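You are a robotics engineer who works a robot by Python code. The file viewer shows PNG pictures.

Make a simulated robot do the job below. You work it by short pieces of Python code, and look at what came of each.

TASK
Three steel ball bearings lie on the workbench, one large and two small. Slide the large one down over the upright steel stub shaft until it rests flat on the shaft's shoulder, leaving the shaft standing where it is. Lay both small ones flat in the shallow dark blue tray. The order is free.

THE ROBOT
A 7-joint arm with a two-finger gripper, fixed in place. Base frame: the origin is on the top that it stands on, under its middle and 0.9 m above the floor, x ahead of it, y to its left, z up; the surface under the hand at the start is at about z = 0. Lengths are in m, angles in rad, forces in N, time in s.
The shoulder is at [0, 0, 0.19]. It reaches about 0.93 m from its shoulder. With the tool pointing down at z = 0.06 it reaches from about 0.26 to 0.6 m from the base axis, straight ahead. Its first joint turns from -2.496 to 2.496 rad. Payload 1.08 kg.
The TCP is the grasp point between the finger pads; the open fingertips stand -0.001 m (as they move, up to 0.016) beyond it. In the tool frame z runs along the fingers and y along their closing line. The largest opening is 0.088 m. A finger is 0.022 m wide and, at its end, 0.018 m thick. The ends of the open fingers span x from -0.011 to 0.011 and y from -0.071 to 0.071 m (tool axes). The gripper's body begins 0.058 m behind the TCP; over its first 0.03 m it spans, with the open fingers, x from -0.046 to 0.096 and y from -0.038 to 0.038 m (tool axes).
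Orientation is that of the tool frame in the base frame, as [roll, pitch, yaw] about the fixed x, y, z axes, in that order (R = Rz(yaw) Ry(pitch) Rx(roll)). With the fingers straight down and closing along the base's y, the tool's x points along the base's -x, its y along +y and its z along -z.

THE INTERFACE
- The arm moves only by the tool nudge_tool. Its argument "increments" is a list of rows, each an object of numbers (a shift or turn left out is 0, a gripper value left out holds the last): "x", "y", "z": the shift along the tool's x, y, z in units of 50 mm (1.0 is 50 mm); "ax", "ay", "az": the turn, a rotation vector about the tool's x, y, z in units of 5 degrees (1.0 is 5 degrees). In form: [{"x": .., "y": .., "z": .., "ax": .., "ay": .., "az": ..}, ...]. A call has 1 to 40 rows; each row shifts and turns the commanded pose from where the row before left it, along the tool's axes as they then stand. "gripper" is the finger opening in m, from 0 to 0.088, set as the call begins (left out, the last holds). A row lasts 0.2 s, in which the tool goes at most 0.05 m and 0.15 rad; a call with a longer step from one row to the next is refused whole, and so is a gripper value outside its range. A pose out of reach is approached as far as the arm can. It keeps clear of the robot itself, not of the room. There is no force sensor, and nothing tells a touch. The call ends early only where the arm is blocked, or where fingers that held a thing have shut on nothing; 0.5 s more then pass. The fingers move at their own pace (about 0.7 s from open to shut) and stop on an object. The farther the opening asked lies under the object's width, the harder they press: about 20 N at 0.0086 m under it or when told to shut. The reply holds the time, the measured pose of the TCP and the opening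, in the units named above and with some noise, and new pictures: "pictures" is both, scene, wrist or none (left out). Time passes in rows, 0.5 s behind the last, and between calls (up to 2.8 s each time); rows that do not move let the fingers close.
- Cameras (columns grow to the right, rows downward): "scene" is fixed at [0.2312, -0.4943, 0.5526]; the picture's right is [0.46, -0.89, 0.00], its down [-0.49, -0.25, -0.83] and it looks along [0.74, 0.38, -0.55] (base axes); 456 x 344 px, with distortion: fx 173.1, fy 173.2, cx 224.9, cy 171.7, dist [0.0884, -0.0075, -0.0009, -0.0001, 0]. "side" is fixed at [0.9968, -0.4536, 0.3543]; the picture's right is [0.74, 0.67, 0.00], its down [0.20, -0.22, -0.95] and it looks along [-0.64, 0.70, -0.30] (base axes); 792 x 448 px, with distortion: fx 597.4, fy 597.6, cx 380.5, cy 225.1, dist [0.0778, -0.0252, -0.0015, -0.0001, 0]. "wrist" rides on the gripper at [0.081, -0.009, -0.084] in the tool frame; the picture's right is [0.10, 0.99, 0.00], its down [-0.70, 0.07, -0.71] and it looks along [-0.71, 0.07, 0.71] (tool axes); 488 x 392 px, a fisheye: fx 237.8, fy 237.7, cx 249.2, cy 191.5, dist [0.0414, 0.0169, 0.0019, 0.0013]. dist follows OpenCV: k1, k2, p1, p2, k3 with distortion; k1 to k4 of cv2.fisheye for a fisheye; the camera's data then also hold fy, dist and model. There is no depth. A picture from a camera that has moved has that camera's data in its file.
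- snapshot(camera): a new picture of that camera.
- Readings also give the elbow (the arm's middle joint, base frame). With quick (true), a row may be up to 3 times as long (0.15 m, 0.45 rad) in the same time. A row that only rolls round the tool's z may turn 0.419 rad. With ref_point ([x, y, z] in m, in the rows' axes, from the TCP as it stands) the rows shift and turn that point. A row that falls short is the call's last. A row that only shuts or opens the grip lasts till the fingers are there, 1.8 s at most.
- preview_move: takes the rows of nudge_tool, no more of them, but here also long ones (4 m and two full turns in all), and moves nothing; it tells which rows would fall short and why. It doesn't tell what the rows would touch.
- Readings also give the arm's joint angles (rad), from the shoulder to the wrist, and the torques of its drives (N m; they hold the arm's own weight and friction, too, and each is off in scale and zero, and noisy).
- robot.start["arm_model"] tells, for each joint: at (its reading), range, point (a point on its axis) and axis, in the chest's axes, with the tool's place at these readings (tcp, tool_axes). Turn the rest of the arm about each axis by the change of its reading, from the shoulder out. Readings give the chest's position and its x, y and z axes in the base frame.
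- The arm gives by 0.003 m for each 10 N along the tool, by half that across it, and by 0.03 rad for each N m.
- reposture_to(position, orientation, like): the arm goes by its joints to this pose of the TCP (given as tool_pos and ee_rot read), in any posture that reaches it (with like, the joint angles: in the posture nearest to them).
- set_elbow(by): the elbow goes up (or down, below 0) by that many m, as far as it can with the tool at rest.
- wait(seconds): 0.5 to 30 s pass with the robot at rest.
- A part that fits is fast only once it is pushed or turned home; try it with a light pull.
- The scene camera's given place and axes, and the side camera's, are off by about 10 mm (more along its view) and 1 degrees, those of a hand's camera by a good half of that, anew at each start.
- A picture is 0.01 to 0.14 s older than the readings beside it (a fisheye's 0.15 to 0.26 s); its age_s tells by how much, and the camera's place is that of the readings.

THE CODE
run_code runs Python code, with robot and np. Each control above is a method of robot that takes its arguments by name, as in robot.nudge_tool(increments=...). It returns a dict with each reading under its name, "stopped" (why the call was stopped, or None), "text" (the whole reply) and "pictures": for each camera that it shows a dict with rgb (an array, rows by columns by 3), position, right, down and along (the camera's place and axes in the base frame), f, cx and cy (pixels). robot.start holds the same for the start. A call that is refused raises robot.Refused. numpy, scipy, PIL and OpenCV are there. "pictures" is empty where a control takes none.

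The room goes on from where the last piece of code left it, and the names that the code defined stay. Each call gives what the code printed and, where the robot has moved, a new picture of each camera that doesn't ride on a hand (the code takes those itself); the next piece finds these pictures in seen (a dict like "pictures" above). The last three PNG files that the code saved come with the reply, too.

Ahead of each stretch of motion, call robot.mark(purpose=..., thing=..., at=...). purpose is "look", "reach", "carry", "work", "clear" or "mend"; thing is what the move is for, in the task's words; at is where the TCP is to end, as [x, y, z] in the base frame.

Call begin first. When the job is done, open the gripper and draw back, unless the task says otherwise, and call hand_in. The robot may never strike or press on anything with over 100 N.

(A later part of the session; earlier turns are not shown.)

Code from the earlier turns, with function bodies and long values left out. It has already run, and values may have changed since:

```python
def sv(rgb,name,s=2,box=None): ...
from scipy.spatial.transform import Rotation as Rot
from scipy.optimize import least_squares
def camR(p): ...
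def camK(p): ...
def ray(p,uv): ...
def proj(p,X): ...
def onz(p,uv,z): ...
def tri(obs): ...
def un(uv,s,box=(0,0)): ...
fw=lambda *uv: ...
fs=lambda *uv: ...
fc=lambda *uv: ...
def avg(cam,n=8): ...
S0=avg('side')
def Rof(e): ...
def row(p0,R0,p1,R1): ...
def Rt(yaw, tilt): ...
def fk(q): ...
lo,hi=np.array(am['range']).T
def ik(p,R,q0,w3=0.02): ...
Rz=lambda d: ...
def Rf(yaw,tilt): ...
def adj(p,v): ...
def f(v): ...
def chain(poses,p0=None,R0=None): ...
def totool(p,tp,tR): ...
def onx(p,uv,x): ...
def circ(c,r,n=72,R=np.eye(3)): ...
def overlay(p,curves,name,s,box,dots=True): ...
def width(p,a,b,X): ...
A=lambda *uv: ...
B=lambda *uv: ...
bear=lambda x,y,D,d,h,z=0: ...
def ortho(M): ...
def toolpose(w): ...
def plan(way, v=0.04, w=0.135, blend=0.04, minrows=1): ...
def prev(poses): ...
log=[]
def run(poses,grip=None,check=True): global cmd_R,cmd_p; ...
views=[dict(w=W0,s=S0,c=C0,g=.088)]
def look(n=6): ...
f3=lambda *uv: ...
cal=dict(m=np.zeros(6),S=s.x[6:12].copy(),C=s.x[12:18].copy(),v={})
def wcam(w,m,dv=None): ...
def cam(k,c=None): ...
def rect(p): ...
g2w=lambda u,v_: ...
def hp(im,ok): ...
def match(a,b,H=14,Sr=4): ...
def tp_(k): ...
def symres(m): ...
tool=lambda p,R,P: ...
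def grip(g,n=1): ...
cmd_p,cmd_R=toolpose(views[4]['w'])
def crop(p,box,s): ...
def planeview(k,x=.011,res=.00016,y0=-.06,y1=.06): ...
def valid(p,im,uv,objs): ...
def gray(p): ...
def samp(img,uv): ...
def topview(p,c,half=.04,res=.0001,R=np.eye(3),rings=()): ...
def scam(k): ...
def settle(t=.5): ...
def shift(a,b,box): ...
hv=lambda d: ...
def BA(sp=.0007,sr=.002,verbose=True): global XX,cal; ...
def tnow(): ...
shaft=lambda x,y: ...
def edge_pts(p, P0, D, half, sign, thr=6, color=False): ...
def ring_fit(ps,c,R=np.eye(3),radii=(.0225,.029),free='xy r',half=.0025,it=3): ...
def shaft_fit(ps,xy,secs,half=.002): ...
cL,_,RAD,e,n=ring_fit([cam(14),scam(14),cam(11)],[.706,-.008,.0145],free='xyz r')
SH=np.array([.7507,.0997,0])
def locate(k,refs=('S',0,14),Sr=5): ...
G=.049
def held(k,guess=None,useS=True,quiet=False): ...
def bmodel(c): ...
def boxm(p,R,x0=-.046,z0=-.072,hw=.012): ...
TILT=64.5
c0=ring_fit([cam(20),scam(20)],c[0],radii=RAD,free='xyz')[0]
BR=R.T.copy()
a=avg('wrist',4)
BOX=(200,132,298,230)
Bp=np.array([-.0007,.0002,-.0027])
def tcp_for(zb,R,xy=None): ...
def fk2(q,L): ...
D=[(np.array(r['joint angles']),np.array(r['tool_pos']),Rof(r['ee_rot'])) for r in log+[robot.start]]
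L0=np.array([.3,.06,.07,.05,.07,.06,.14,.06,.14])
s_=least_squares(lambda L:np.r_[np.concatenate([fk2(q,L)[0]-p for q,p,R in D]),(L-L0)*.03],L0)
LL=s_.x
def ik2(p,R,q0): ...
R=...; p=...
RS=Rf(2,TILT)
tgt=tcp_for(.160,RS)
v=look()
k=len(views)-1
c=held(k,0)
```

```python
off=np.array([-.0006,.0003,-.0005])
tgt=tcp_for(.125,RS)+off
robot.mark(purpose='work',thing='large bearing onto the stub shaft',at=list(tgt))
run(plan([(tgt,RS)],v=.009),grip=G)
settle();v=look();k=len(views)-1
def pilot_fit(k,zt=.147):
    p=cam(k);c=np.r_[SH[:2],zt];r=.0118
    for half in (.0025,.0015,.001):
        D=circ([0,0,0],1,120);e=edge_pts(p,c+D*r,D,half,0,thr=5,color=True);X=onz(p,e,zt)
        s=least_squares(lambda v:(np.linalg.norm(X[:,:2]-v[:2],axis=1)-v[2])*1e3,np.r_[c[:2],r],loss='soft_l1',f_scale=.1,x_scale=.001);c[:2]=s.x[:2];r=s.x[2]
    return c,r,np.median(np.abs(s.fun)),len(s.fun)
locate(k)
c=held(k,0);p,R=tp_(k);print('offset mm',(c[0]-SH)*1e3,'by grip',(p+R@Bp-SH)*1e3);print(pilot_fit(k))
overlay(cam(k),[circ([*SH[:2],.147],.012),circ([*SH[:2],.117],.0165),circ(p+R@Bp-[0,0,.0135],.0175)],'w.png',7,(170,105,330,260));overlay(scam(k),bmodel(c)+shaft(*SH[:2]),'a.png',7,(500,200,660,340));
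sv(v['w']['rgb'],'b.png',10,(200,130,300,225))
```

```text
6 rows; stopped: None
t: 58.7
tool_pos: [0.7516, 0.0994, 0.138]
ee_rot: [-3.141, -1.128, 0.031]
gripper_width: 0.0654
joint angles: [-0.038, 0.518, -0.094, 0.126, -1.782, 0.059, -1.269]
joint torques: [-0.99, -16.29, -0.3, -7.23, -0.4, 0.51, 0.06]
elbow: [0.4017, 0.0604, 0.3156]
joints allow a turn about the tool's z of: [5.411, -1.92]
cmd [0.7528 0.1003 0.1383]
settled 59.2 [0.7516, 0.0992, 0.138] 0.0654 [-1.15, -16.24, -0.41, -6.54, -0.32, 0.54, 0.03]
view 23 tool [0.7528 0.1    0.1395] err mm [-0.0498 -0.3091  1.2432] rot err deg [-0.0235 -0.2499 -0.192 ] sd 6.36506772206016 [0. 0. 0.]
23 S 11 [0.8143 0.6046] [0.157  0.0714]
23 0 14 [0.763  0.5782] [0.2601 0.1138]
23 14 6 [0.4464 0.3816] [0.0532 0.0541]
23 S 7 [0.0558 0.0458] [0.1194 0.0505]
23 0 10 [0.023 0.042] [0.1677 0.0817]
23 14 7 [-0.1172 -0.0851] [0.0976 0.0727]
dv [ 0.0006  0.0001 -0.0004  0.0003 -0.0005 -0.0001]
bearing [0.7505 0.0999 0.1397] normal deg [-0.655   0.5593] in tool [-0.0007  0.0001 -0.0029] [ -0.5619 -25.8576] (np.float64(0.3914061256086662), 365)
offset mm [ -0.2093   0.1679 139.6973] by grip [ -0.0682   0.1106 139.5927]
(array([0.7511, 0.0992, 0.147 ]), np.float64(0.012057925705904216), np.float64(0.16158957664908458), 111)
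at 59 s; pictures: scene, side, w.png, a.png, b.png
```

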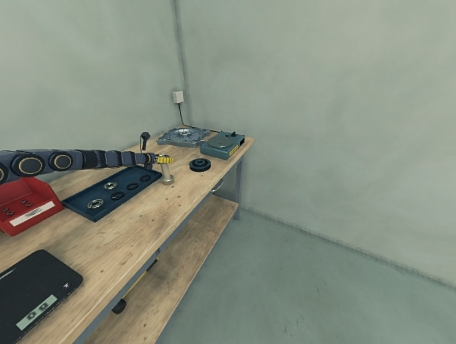

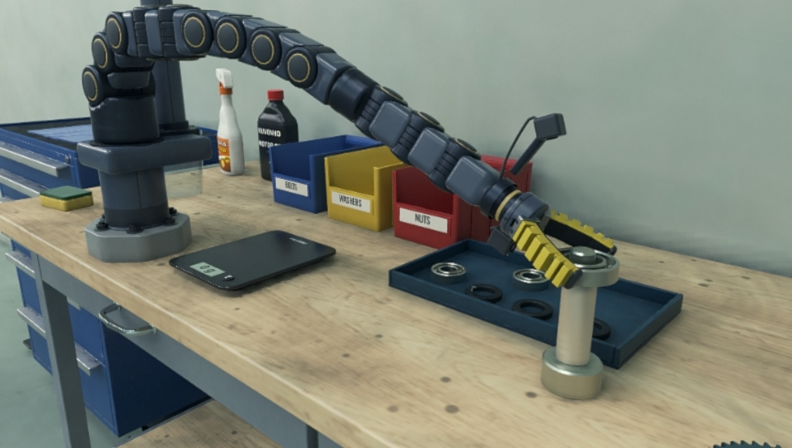

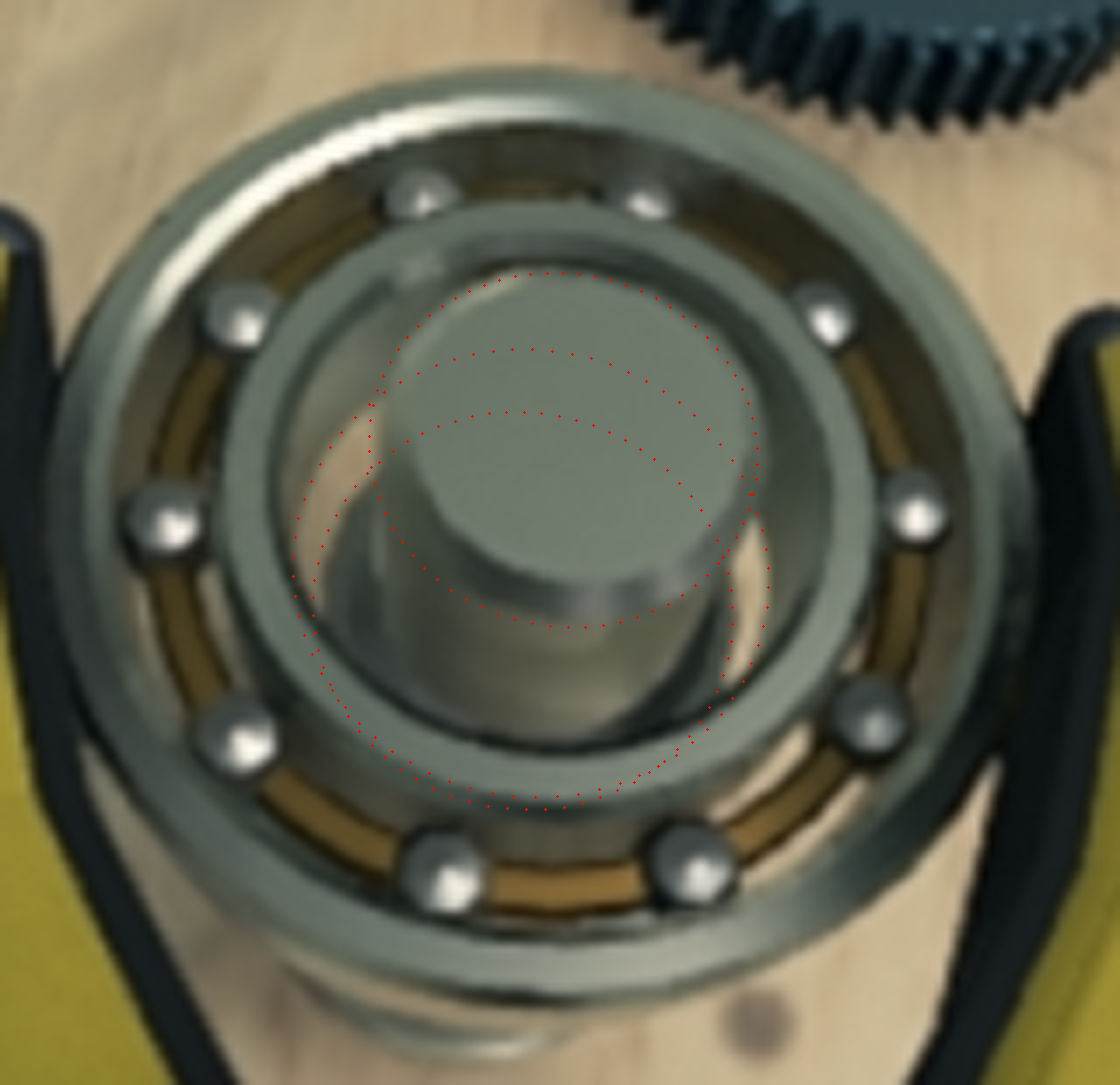

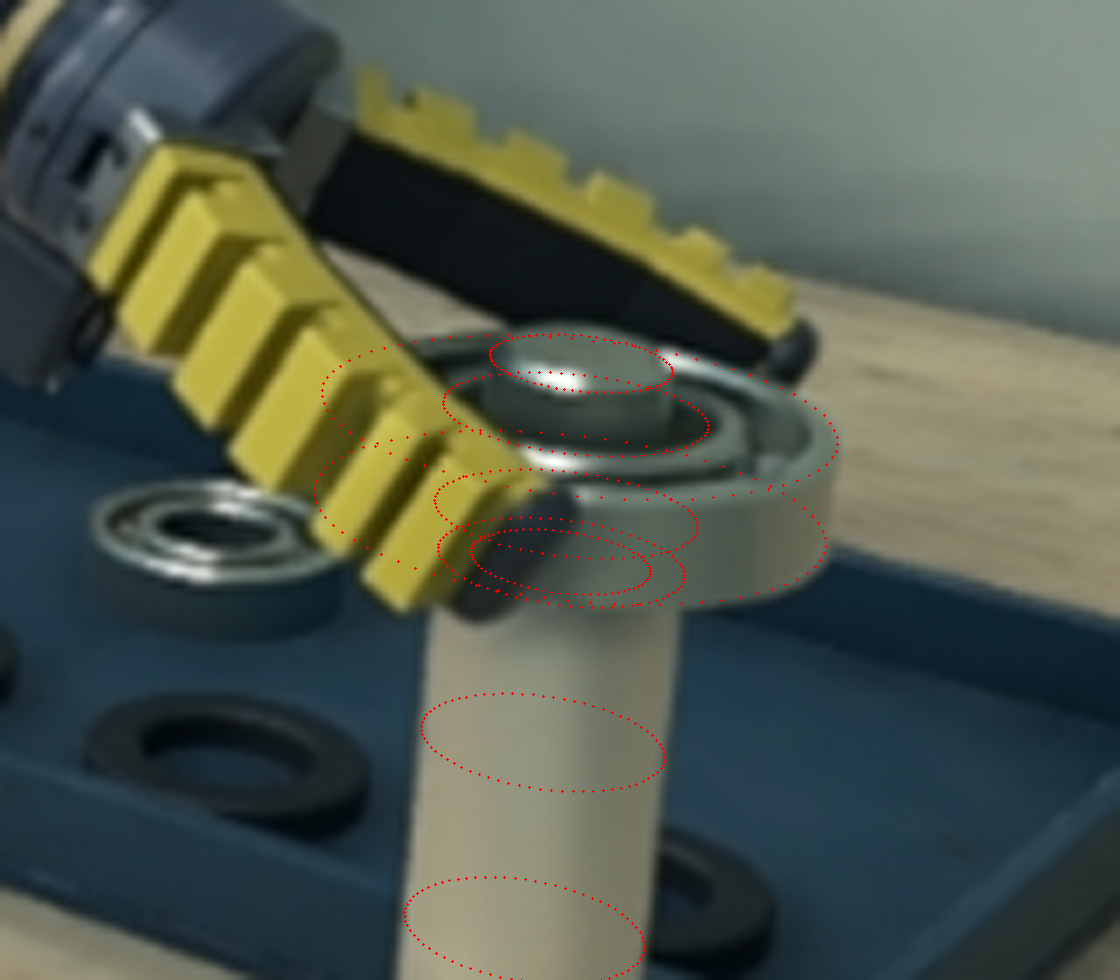

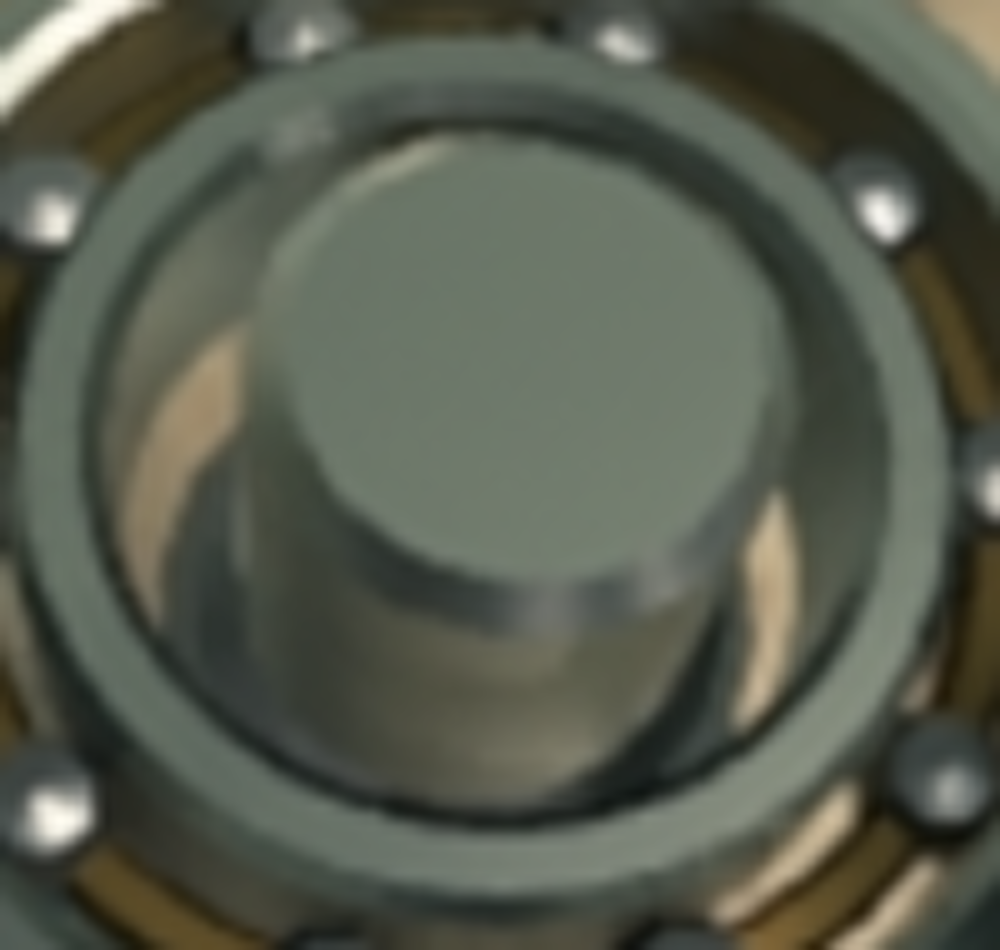

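```python
off=np.array([-.0005,.0001,-.0008])
def step(zb,v_=.005):
    global v,k,c
    tgt=tcp_for(zb,RS)+off
    robot.mark(purpose='work',thing='large bearing onto the stub shaft',at=list(tgt))
    if run(plan([(tgt,RS)],v=v_),grip=G) is None:return
    settle();v=look();k=len(views)-1;locate(k)
    c=held(k,0);p,R=tp_(k);print('offset mm',(c[0]-SH)*1e3,'by grip',(p+R@Bp-SH)*1e3)
    try: print('pilot',pilot_fit(k))
    except Exception as e: print('no pilot fit')
    try: print('shaft base shift px',shift(views[22]['s'],v['s'],(538,372,610,404))[:2])
    except Exception as e: print('no base fit')
    sv(v['s']['rgb'],'a.png',5,(480,200,680,410))
    overlay(cam(k),[circ([*SH[:2],.147],.012),circ([*SH[:2],.117],.0165),circ(p+R@Bp,.0224),circ(p+R@Bp,.0289)],'w.png',4.5,(130,20,380,265))
step(.113,.004)
```

```text
5 rows; stopped: None
t: 60.3
tool_pos: [0.754, 0.0997, 0.1291]
ee_rot: [-3.14, -1.13, 0.032]
gripper_width: 0.0633
joint angles: [-0.03, 0.531, -0.098, 0.117, -1.791, 0.059, -1.269]
joint torques: [-0.27, -2.83, 1.59, 2.41, -0.02, 0.3, 0.0]
elbow: [0.4027, 0.0635, 0.3038]
joints allow a turn about the tool's z of: [5.411, -2.094]
cmd [0.7529 0.1001 0.126 ]
settled 60.8 [0.7539, 0.0997, 0.129] 0.0633 [0.31, -3.68, 1.52, 1.98, -0.12, 0.46, 0.0]
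view 24 tool [0.7544 0.0996 0.1308] err mm [ 1.4915 -0.4515  4.7861] rot err deg [ 0.0039 -0.3143 -0.0441] sd 4.030978782385367 [0. 0. 0.]
24 S 10 [-0.0867  0.6817] [0.0597 0.0628]
24 0 13 [-0.2874  0.6357] [0.3838 0.1068]
24 14 11 [-0.8377  0.3162] [0.1245 0.0976]
24 S 8 [0.0284 0.0761] [0.0678 0.0475]
24 0 13 [0.0057 0.0573] [0.1783 0.0969]
24 14 12 [-0.0767 -0.1136] [0.0944 0.0884]
dv [-0.0004 -0.0003 -0.0009  0.0003 -0.0004 -0.0009]
bearing [0.7513 0.0995 0.1297] normal deg [-1.0404  2.0203] in tool [-0.0013 -0.0002 -0.0024] [ -2.0651 -26.1144] (np.float64(0.4333384448322597), 309)
offset mm [  0.6331  -0.1992 129.692 ] by grip [  0.6002  -0.6212 130.3987]
pilot (array([0.7512, 0.0991, 0.147 ]), np.float64(0.012036855268984556), np.float64(0.1337822809256038), 114)
shaft base shift px (0.9963812718670897, array([-0.0049,  0.0352]))
at 61 s; pictures: scene, side, a.png, w.png
```

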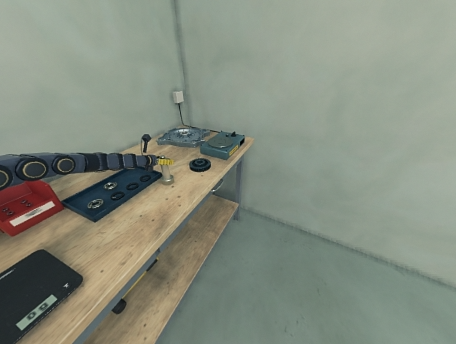

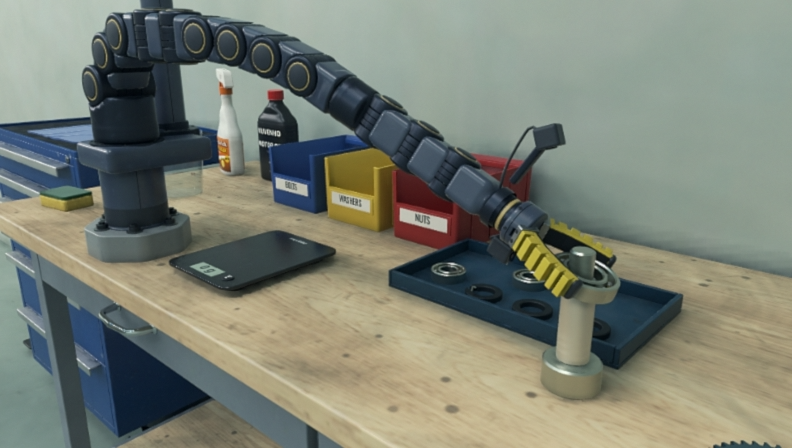

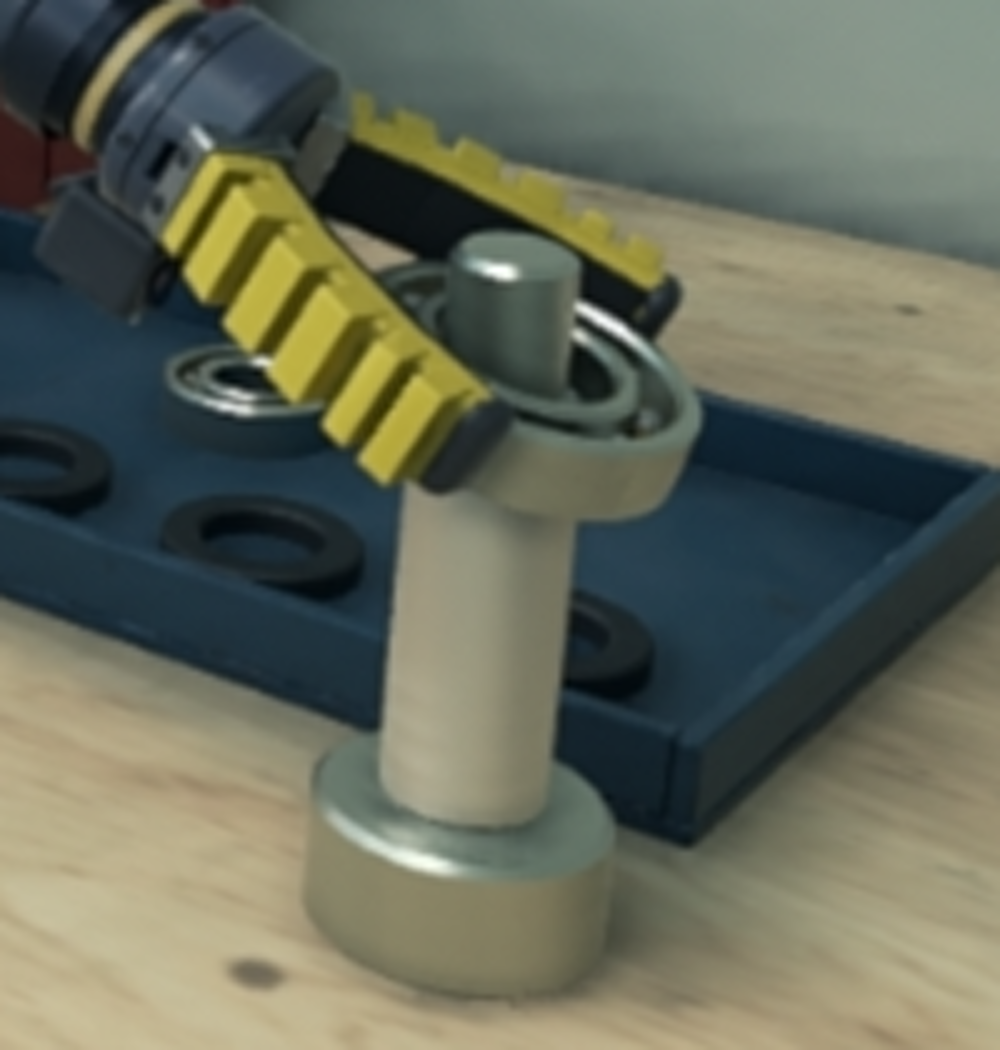

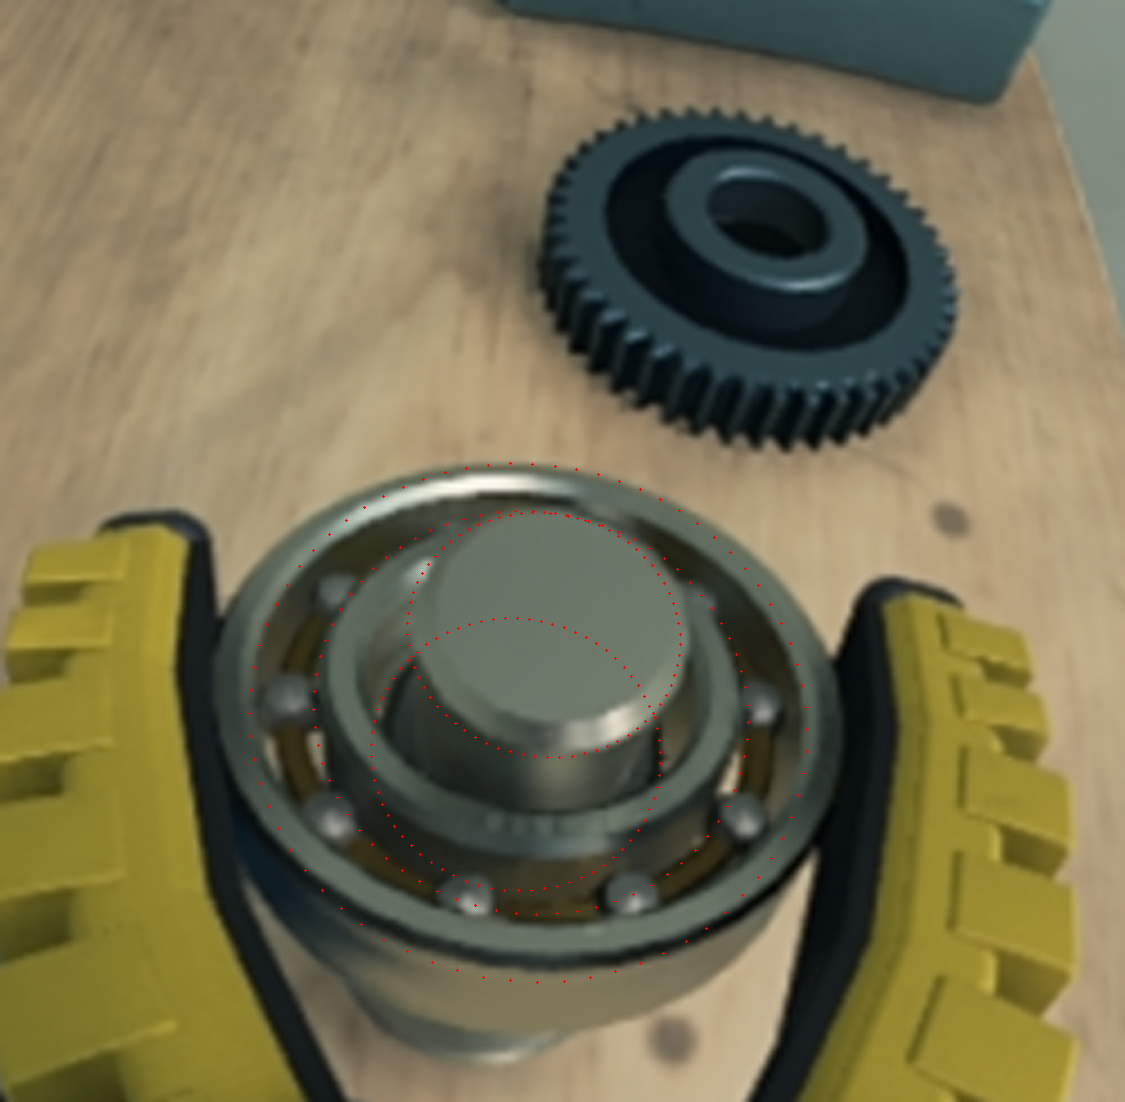

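```python
def held2(k,n0=None,c0=None):
    p,R=tp_(k);res=[]
    for al in (10,15,20):
      for dx,dz in ((0,0),(.003,-.002),(.006,-.003)):
        Q=Rot.from_rotvec(np.radians(al)*np.array([0,-1,0])).as_matrix()
        try: res.append(ring_fit([cam(k),scam(k)],p+R@Bp+[dx,0,dz],R@Q@BR,radii=RAD,free='xyzt',it=6))
        except Exception as e: pass
    res.sort(key=lambda c:c[3]/c[4])
    for c in res[:4]: print(c[0],np.degrees(np.arcsin(c[1][:2,2])),'tool',R.T@(c[0]-p),c[3:])
    return res[0]
c=held2(k);n=c[1][:,2]
print('bottom centre',c[0]-.0143*n-SH)
overlay(scam(k),bmodel(c)+shaft(*SH[:2]),'a.png',9,(520,225,640,320))
overlay(cam(k),bmodel(c)+[circ(c[0],r,R=c[1]) for r in RAD],'w.png',7,(170,105,330,260));
print('step z',[onx(adj(S0,cal['S']),A(*uv),SH[0]+.0165*.42) for uv in [(420,345),(420,362)]])
```

```text
[0.7547 0.0991 0.129 ] [15.7395 -0.2245] tool [-0.0005  0.0003  0.001 ] (np.float64(0.2976620407759709), 374)
[0.7547 0.099  0.129 ] [15.7186 -0.3846] tool [-0.0005  0.0004  0.0009] (np.float64(0.2968185272044076), 368)
[0.7547 0.099  0.129 ] [15.6951 -0.3446] tool [-0.0005  0.0004  0.001 ] (np.float64(0.30087375349602263), 373)
[0.7547 0.099  0.129 ] [15.6629 -0.3285] tool [-0.0005  0.0003  0.001 ] (np.float64(0.30381203539776164), 372)
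bottom centre [ 0.0001 -0.0006  0.1153]
step z [array([0.7576, 0.0848, 0.1202]), array([0.7576, 0.0853, 0.1175])]
at 61 s; pictures: a.png, w.png
```

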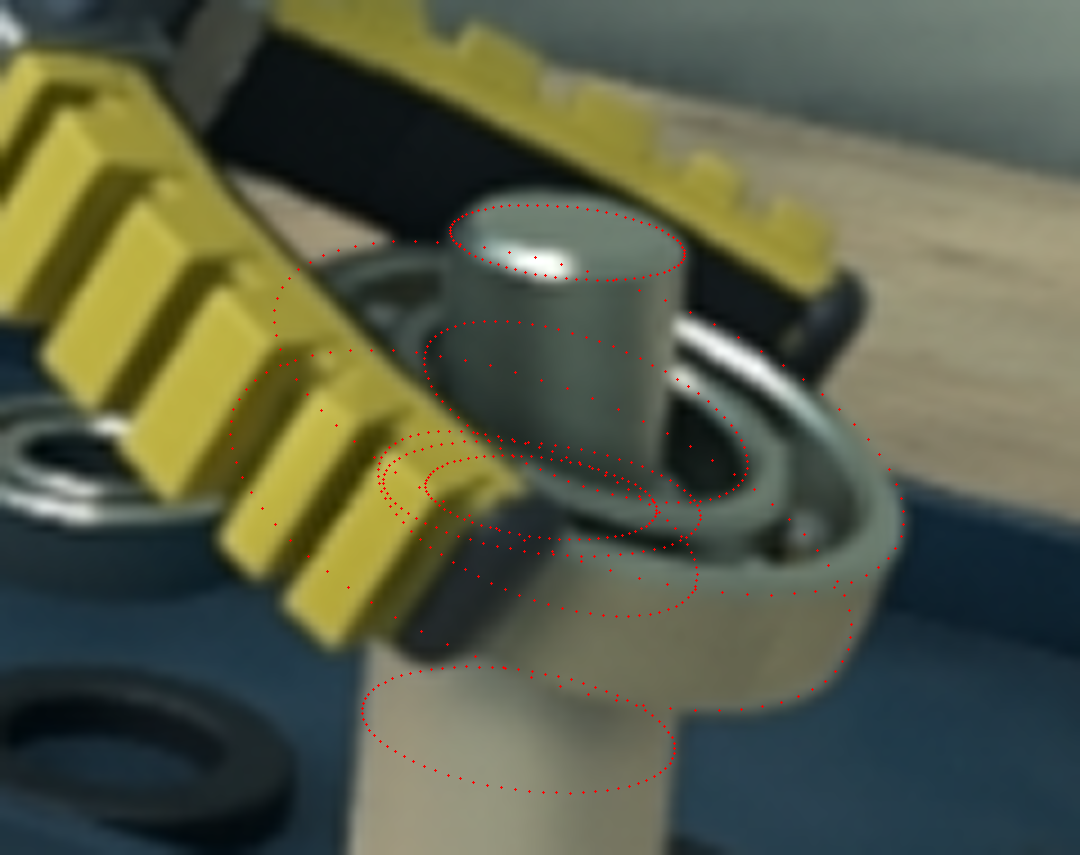

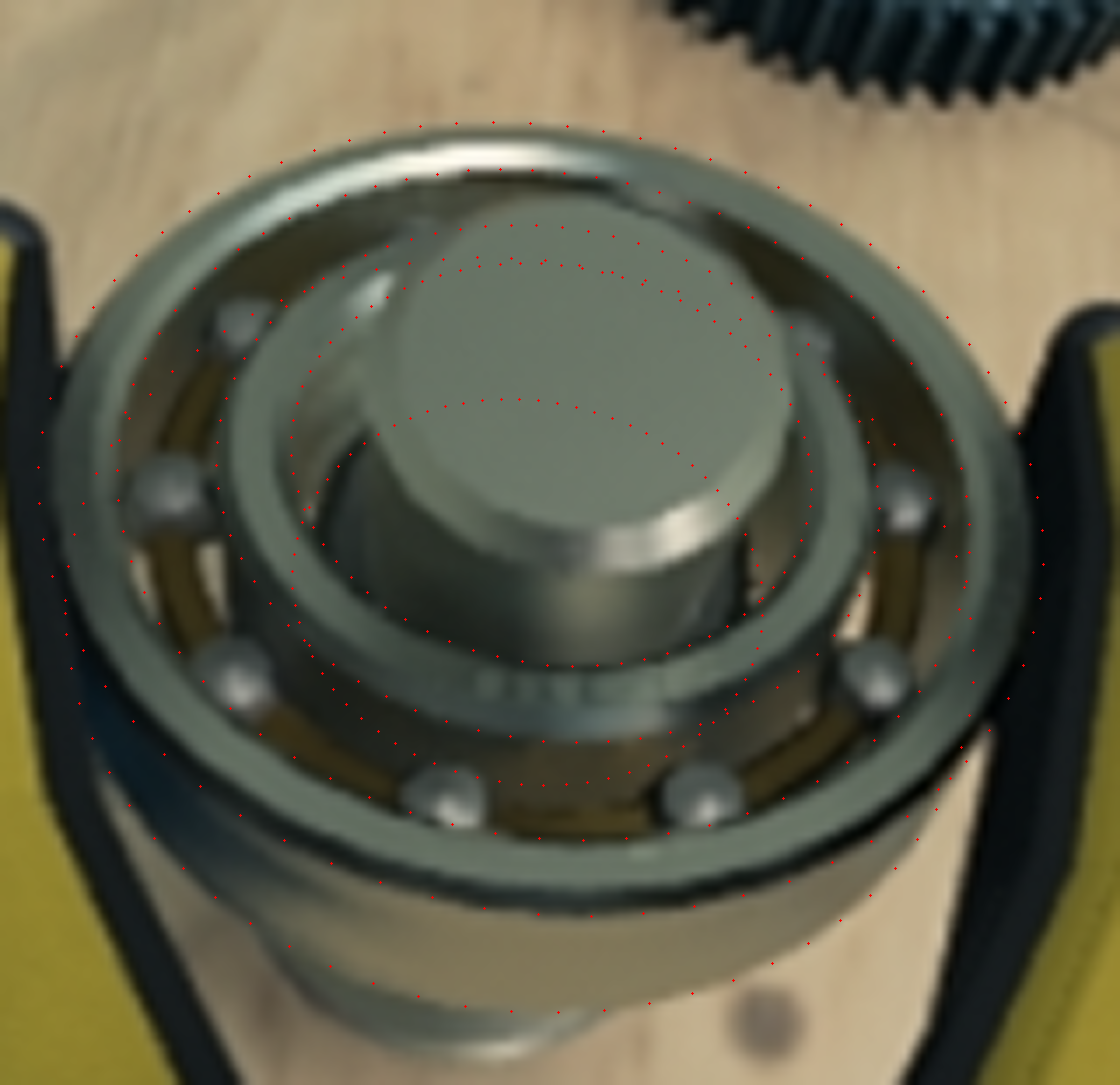

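```python
p,R=tp_(24);Bp=R.T@(c[0]-p);BR=R.T@c[1];Bn=BR[:,2]
Bb=Bp-.0143*Bn   # bottom centre in the tool frame
SH=np.array([.7505,.0993,0])
def pose_for(zb,tl,dx=0,dy=0,h=2):
    R=Rf(h,tl);return np.r_[SH[0]+dx,SH[1]+dy,zb]-R@Bb+off,R
off=np.array([-.0005,.0003,-.0008])
print(pose_for(.1157,64.5,.0003),cmd_p)
for h in (-4,-1,2,5):
    P=[pose_for(.1157,64.5,.0003)]+[pose_for(.1157+u*.0078,64.5+u*10.7,.0003,0,2+(h-2)*u) for u in np.linspace(0,1,7)[1:]]
    P+=[pose_for(z,80.2,h=h) for z in list(np.arange(.11,.035,-.01))+[.034,.031,.028]]
    print(h,len(P),prev(P)[:200]);q=np.array(log[-1]['joint angles'])
    for i,(p_,R_) in enumerate(P):
        q,e=ik2(p_,R_,q)
        if i in (3,6,7,10,13,16):print('  ',i,q.round(3),round(e,4))
```

```text
(array([0.7536, 0.0998, 0.1295]), array([[ 0.4302,  0.0349,  0.902 ],
       [ 0.015 , -0.9994,  0.0315],
       [ 0.9026,  0.    , -0.4305]])) [0.7529 0.1001 0.126 ]
-4 18 would fall short: row 15, 16, 18 (row 15: joint 2 at its end (1 is at the shoulder); short by 0.007 m and 0.0 rad; no clear posture reaches the last pose from here; it does with the tool turned by [0.
   3 [ 0.177  0.555 -0.253  0.095 -1.859  0.118 -1.187] 0.0
   6 [ 0.266  0.591 -0.324  0.064 -1.934  0.164 -1.173] 0.0
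   7 [ 0.303  0.646 -0.343  0.026 -2.141  0.178 -1.104] 0.0
   10 [ 0.163  0.646 -0.249  0.042 -2.297  0.18  -0.884] 0.0
   13 [-0.198  0.646 -0.014  0.056 -2.505  0.166 -0.534] 0.0004
   16 [-0.194  0.646 -0.009  0.065 -2.569  0.157 -0.467] 0.0062
-1 18 would fall short: row 16, 18 (row 16: joint 2 at its end (1 is at the shoulder); short by 0.006 m and 0.0 rad; no clear posture reaches the last pose from here; it does with the tool turned by [0.0, 0
   3 [ 0.209  0.558 -0.268  0.091 -1.871  0.11  -1.194] 0.0
   6 [ 0.327  0.6   -0.35   0.055 -1.964  0.145 -1.193] 0.0
   7 [ 0.346  0.646 -0.356  0.029 -2.22   0.16  -1.051] 0.0
   10 [ 0.213  0.646 -0.266  0.046 -2.398  0.166 -0.816] 0.0
   13 [-0.06   0.646 -0.088  0.06  -2.602  0.167 -0.506] 0.0
   16 [-0.179  0.646 -0.007  0.067 -2.706  0.154 -0.356] 0.0051
2 18 would fall short: row 16, 18 (row 16: joint 2, 5 at its end (1 is at the shoulder); short by 0.005 m and 0.0 rad; no clear posture reaches the last pose from here; it does with the tool turned by [-0.
   3 [ 0.239  0.561 -0.281  0.087 -1.882  0.101 -1.204] 0.0
   6 [ 0.379  0.609 -0.369  0.045 -1.989  0.124 -1.22 ] 0.0
   7 [ 0.381  0.646 -0.364  0.031 -2.313  0.141 -0.983] 0.0
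   10 [ 0.253  0.646 -0.277  0.048 -2.514  0.152 -0.73 ] 0.0
   13 [ 0.011  0.646 -0.119  0.062 -2.725  0.161 -0.428] 0.0
   16 [-0.164  0.646 -0.004  0.069 -2.853  0.152 -0.237] 0.0043
5 18 would fall short: row 16, 18 (row 16: joint 2, 5 at its end (1 is at the shoulder); short by 0.007 m and 0.0 rad; no clear posture reaches the last pose from here; it does with the tool turned by [-0.
   3 [ 0.267  0.564 -0.292  0.083 -1.891  0.091 -1.215] 0.0
   6 [ 0.421  0.618 -0.382  0.035 -2.007  0.101 -1.251] 0.0
   7 [ 0.41   0.646 -0.368  0.032 -2.428  0.122 -0.891] 0.0
   10 [ 0.283  0.646 -0.282  0.049 -2.651  0.138 -0.621] 0.0
   13 [ 0.056  0.646 -0.134  0.063 -2.862  0.154 -0.327] 0.0001
   16 [-0.086  0.646 -0.049  0.068 -2.862  0.149 -0.268] 0.004
at 61 s; pictures: scene, side
```

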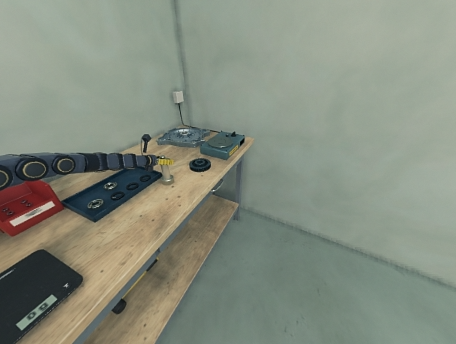

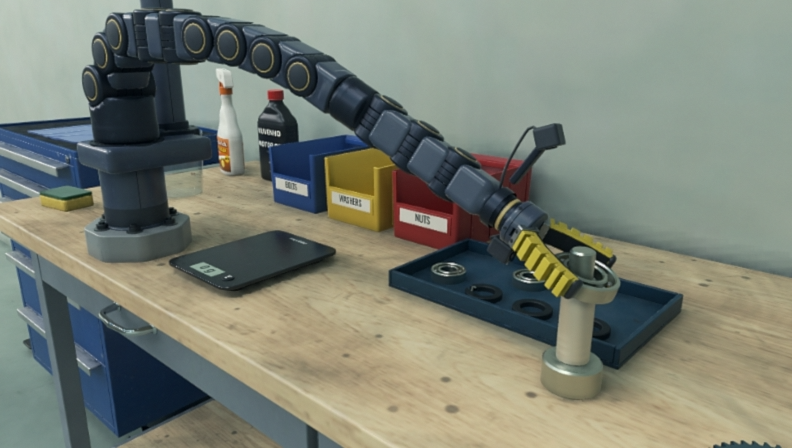

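```python
P=[pose_for(.1140,64.5,.0001),pose_for(.1160,65,.0003)]+[pose_for(.116+u*.0085,65+u*11.2,.0003) for u in (.1,.25,.42,.6,.76,.89,.97,1)]
robot.mark(purpose='mend',thing='large bearing',at=list(P[-1][0]))
run(P,grip=G)
def check(als=(0,),quiet=True):
    global v,k,c
    import io,contextlib
    settle();v=look();k=len(views)-1
    with contextlib.redirect_stdout(io.StringIO()): locate(k,refs=('S',0,14,23))
    print('dv',cal['v'].get(k));p,R=tp_(k);res=[]
    for al in (-8,-4,0,4,8,12):
        Q=Rot.from_rotvec(np.radians(al)*np.array([0,-1,0])).as_matrix()
        try: res.append(ring_fit([cam(k),scam(k)],p+R@(Bp+[0,0,max(al,0)*.00023]),R@Q@BR,radii=RAD,free='xyzt',it=6))
        except Exception as e: pass
    res.sort(key=lambda c:c[3]/c[4])
    for c in res[:3]: print('bottom mm',((c[0]-.0143*c[1][:,2]-SH)*1e3).round(2),'lean',np.degrees(np.arcsin(c[1][:2,2])).round(1),'tool',R.T@(c[0]-p),round(c[3],2),c[4])
    c=res[0];print('by grip: bottom',((p+R@Bb-SH)*1e3).round(2),'lean',np.degrees(np.arcsin((R@Bn)[:2])).round(1))
    try: pf=pilot_fit(k,.1483);print('pilot mm',((pf[0]-SH)*1e3).round(2),pf[1:])
    except Exception as e: print('no pilot fit')
    try: print('shaft base shift px',shift(views[22]['s'],v['s'],(538,372,610,404))[:2])
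    except Exception as e: print('no base fit')
    overlay(scam(k),bmodel(c),'a.png',5,(480,200,680,410))
    overlay(cam(k),[circ([*SH[:2],.1483],.012),circ([*SH[:2],.1185],.0165)]+[circ(c[0],r,R=c[1]) for r in RAD],'w.png',4.5,(130,20,380,265))
check()
```

```text
10 rows; stopped: None
t: 63.8
tool_pos: [0.7491, 0.1019, 0.138]
ee_rot: [-3.134, -1.329, 0.025]
gripper_width: 0.0633
joint angles: [0.382, 0.606, -0.372, 0.052, -2.065, 0.129, -1.134]
joint torques: [-0.79, -13.4, -2.09, -6.49, -0.63, 0.84, 0.03]
elbow: [0.3837, 0.0309, 0.2573]
joints allow a turn about the tool's z of: [4.538, -2.793]
cmd [0.7506 0.0997 0.1387]
settled 64.3 [0.7491, 0.1019, 0.1383] 0.0633 [-0.75, -13.63, -2.25, -7.11, -0.65, 0.83, -0.04]
view 25 tool [0.7496 0.1006 0.1397] err mm [-1.0222  0.8464  1.0441] rot err deg [-0.0823  0.0767 -0.0744] sd 2.442695290077562 [0. 0. 0.]
dv [ 0.0006 -0.0001 -0.0009  0.0004 -0.0007 -0.0003]
bottom mm [ -0.73   0.96 124.14] lean [4.6 0.5] tool [-0.0003  0.0001  0.0009] 0.3 385
bottom mm [ -0.84   0.97 124.25] lean [4.8 0.4] tool [-0.0002  0.0001  0.0008] 0.31 384
bottom mm [ -0.85   0.97 124.25] lean [4.8 0.5] tool [-0.0002  0.0001  0.0008] 0.31 383
by grip: bottom [ -0.64   1.   123.87] lean [ 4.4 -0.5]
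pilot mm [ -0.25   0.19 148.3 ] (np.float64(0.011950181685902025), np.float64(0.15067456089634146), 118)
shaft base shift px (0.9986861902292548, array([0.0531, 0.0118]))
at 64 s; pictures: scene, side, a.png, w.png
```

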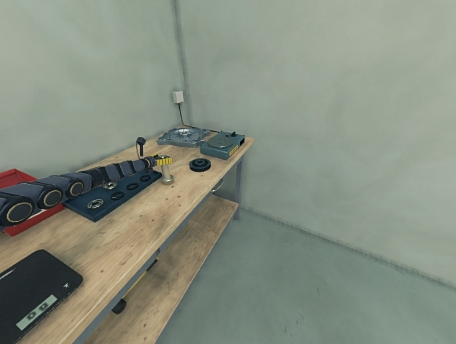

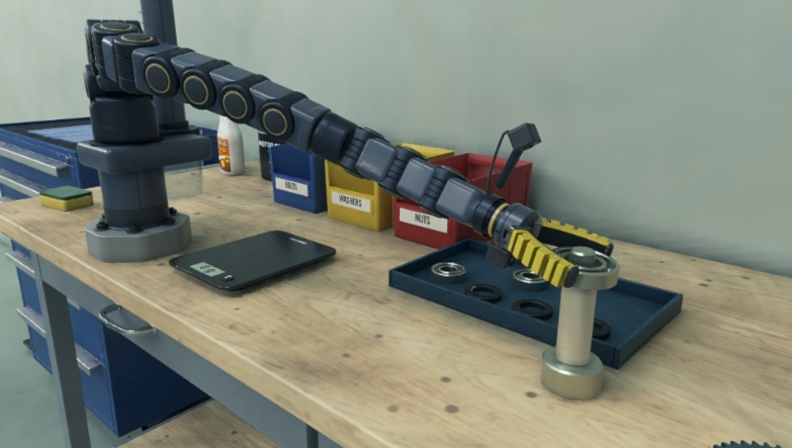

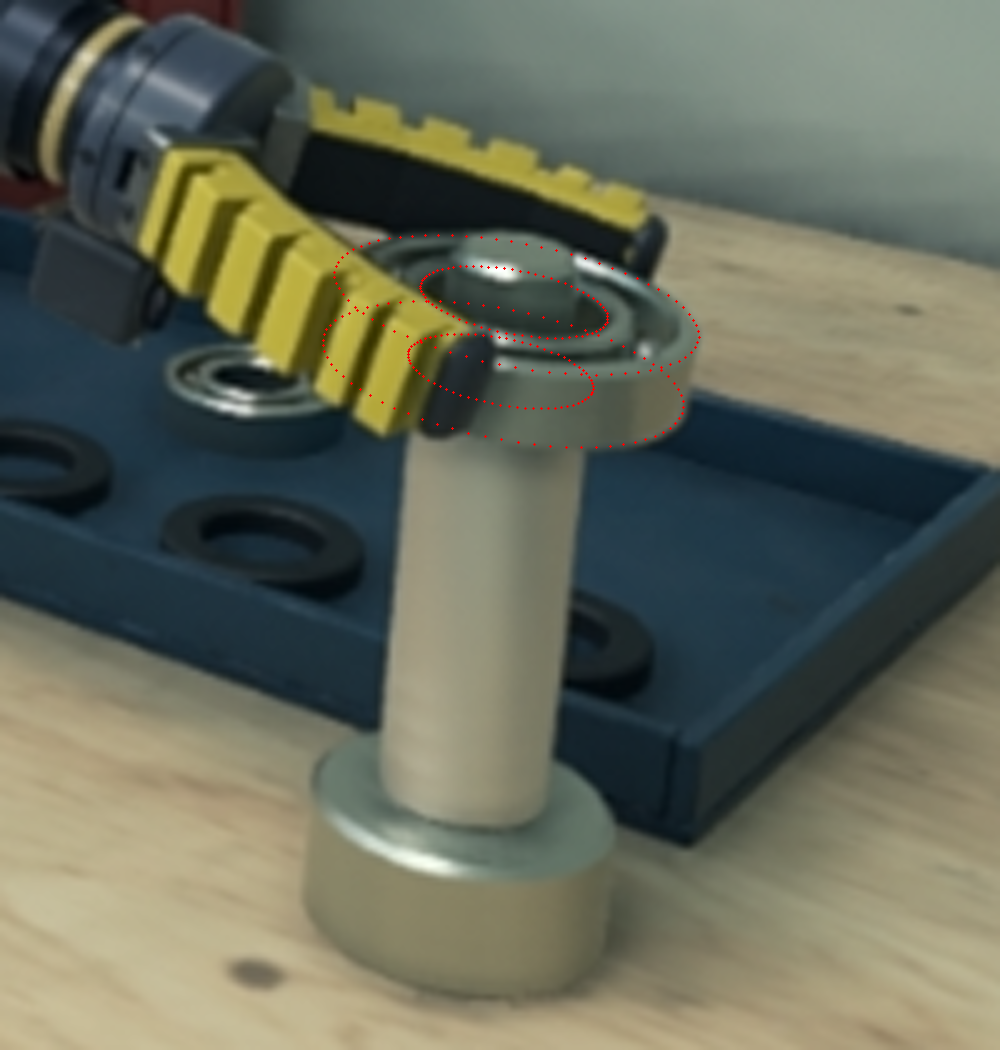

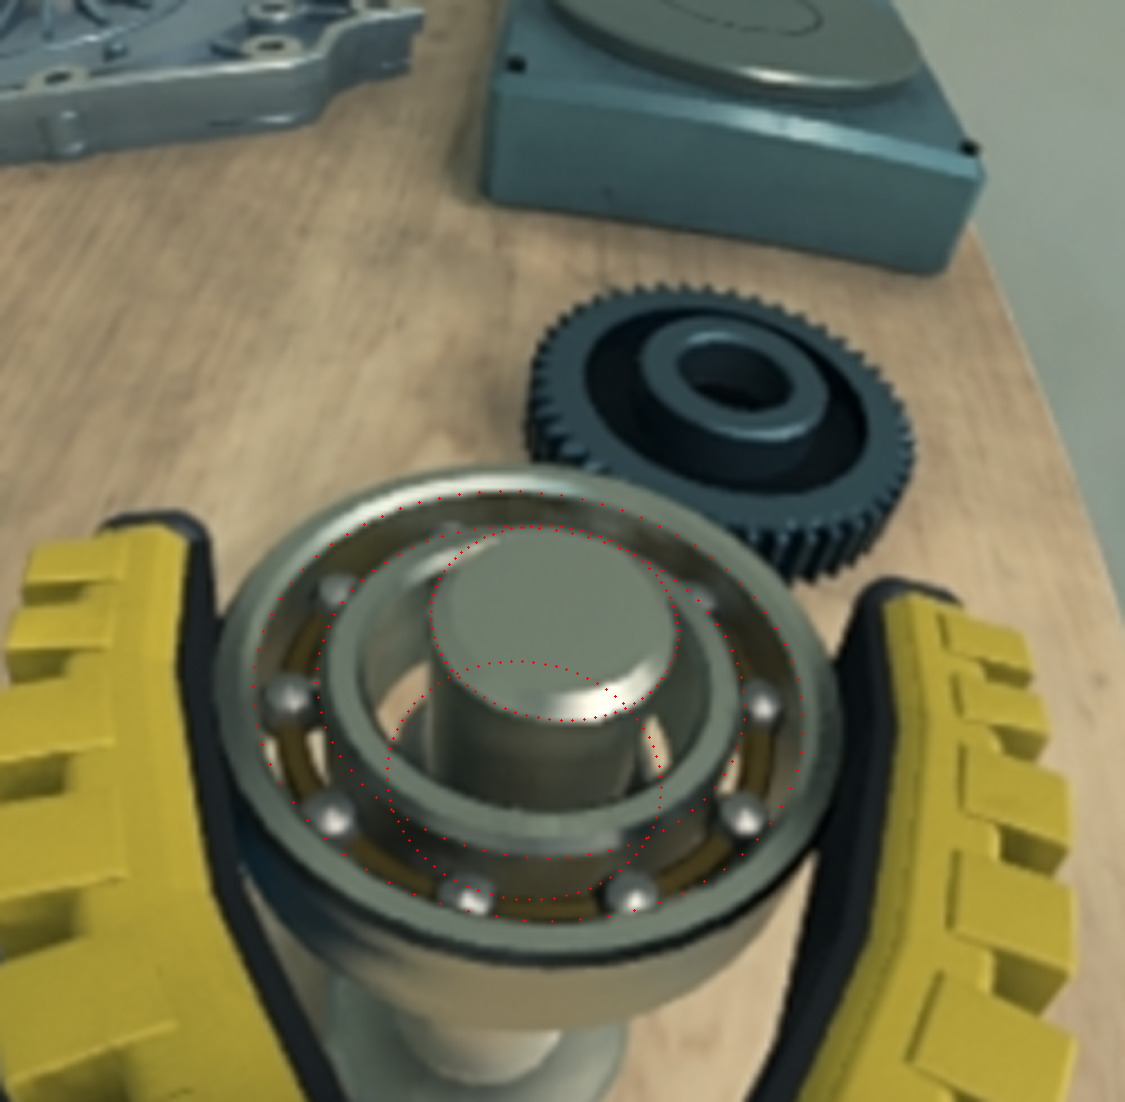

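```python
off=np.array([-.0002,-.0004,-.0005])
pe=pose_for(.119,78.6)
robot.mark(purpose='work',thing='large bearing onto the stub shaft',at=list(pe[0]))
run(plan([pe],v=.002,w=.02),grip=G)
check()
```

```text
5 rows; stopped: None
t: 65.8
tool_pos: [0.7501, 0.0995, 0.1337]
ee_rot: [-3.107, -1.373, -0.002]
gripper_width: 0.0633
joint angles: [0.358, 0.609, -0.353, 0.061, -2.274, 0.143, -0.925]
joint torques: [-1.13, -14.34, -2.49, -6.85, -0.53, 1.22, 0.02]
elbow: [0.3834, 0.0309, 0.2485]
joints allow a turn about the tool's z of: [4.189, -2.793]
cmd [0.7499 0.099  0.1335]
settled 66.3 [0.75, 0.0999, 0.1334] 0.0633 [-0.88, -13.78, -2.12, -6.89, -0.61, 1.22, 0.01]
view 26 tool [0.7505 0.0992 0.1352] err mm [0.5966 0.164  1.7677] rot err deg [ 0.1842 -0.1709 -0.0665] sd 3.574971353258102 [0. 0. 0.]
dv [-0.      0.0005 -0.001   0.0007 -0.0006 -0.0008]
bottom mm [  0.38   0.35 119.49] lean [ 2.  -0.2] tool [-0.0003  0.0001  0.0009] 0.32 380
bottom mm [  0.39   0.33 119.49] lean [ 2.  -0.2] tool [-0.0003  0.0002  0.0009] 0.31 375
bottom mm [  0.38   0.33 119.5 ] lean [ 2.1 -0.3] tool [-0.0003  0.0002  0.0009] 0.32 383
by grip: bottom [  0.44   0.34 119.25] lean [ 1.8 -0.9]
pilot mm [ -0.35   0.08 148.3 ] (np.float64(0.011895720487889802), np.float64(0.11882487550468265), 114)
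shaft base shift px (0.997984240764347, array([0.0348, 0.0159]))
at 66 s; pictures: scene, side, a.png, w.png
```

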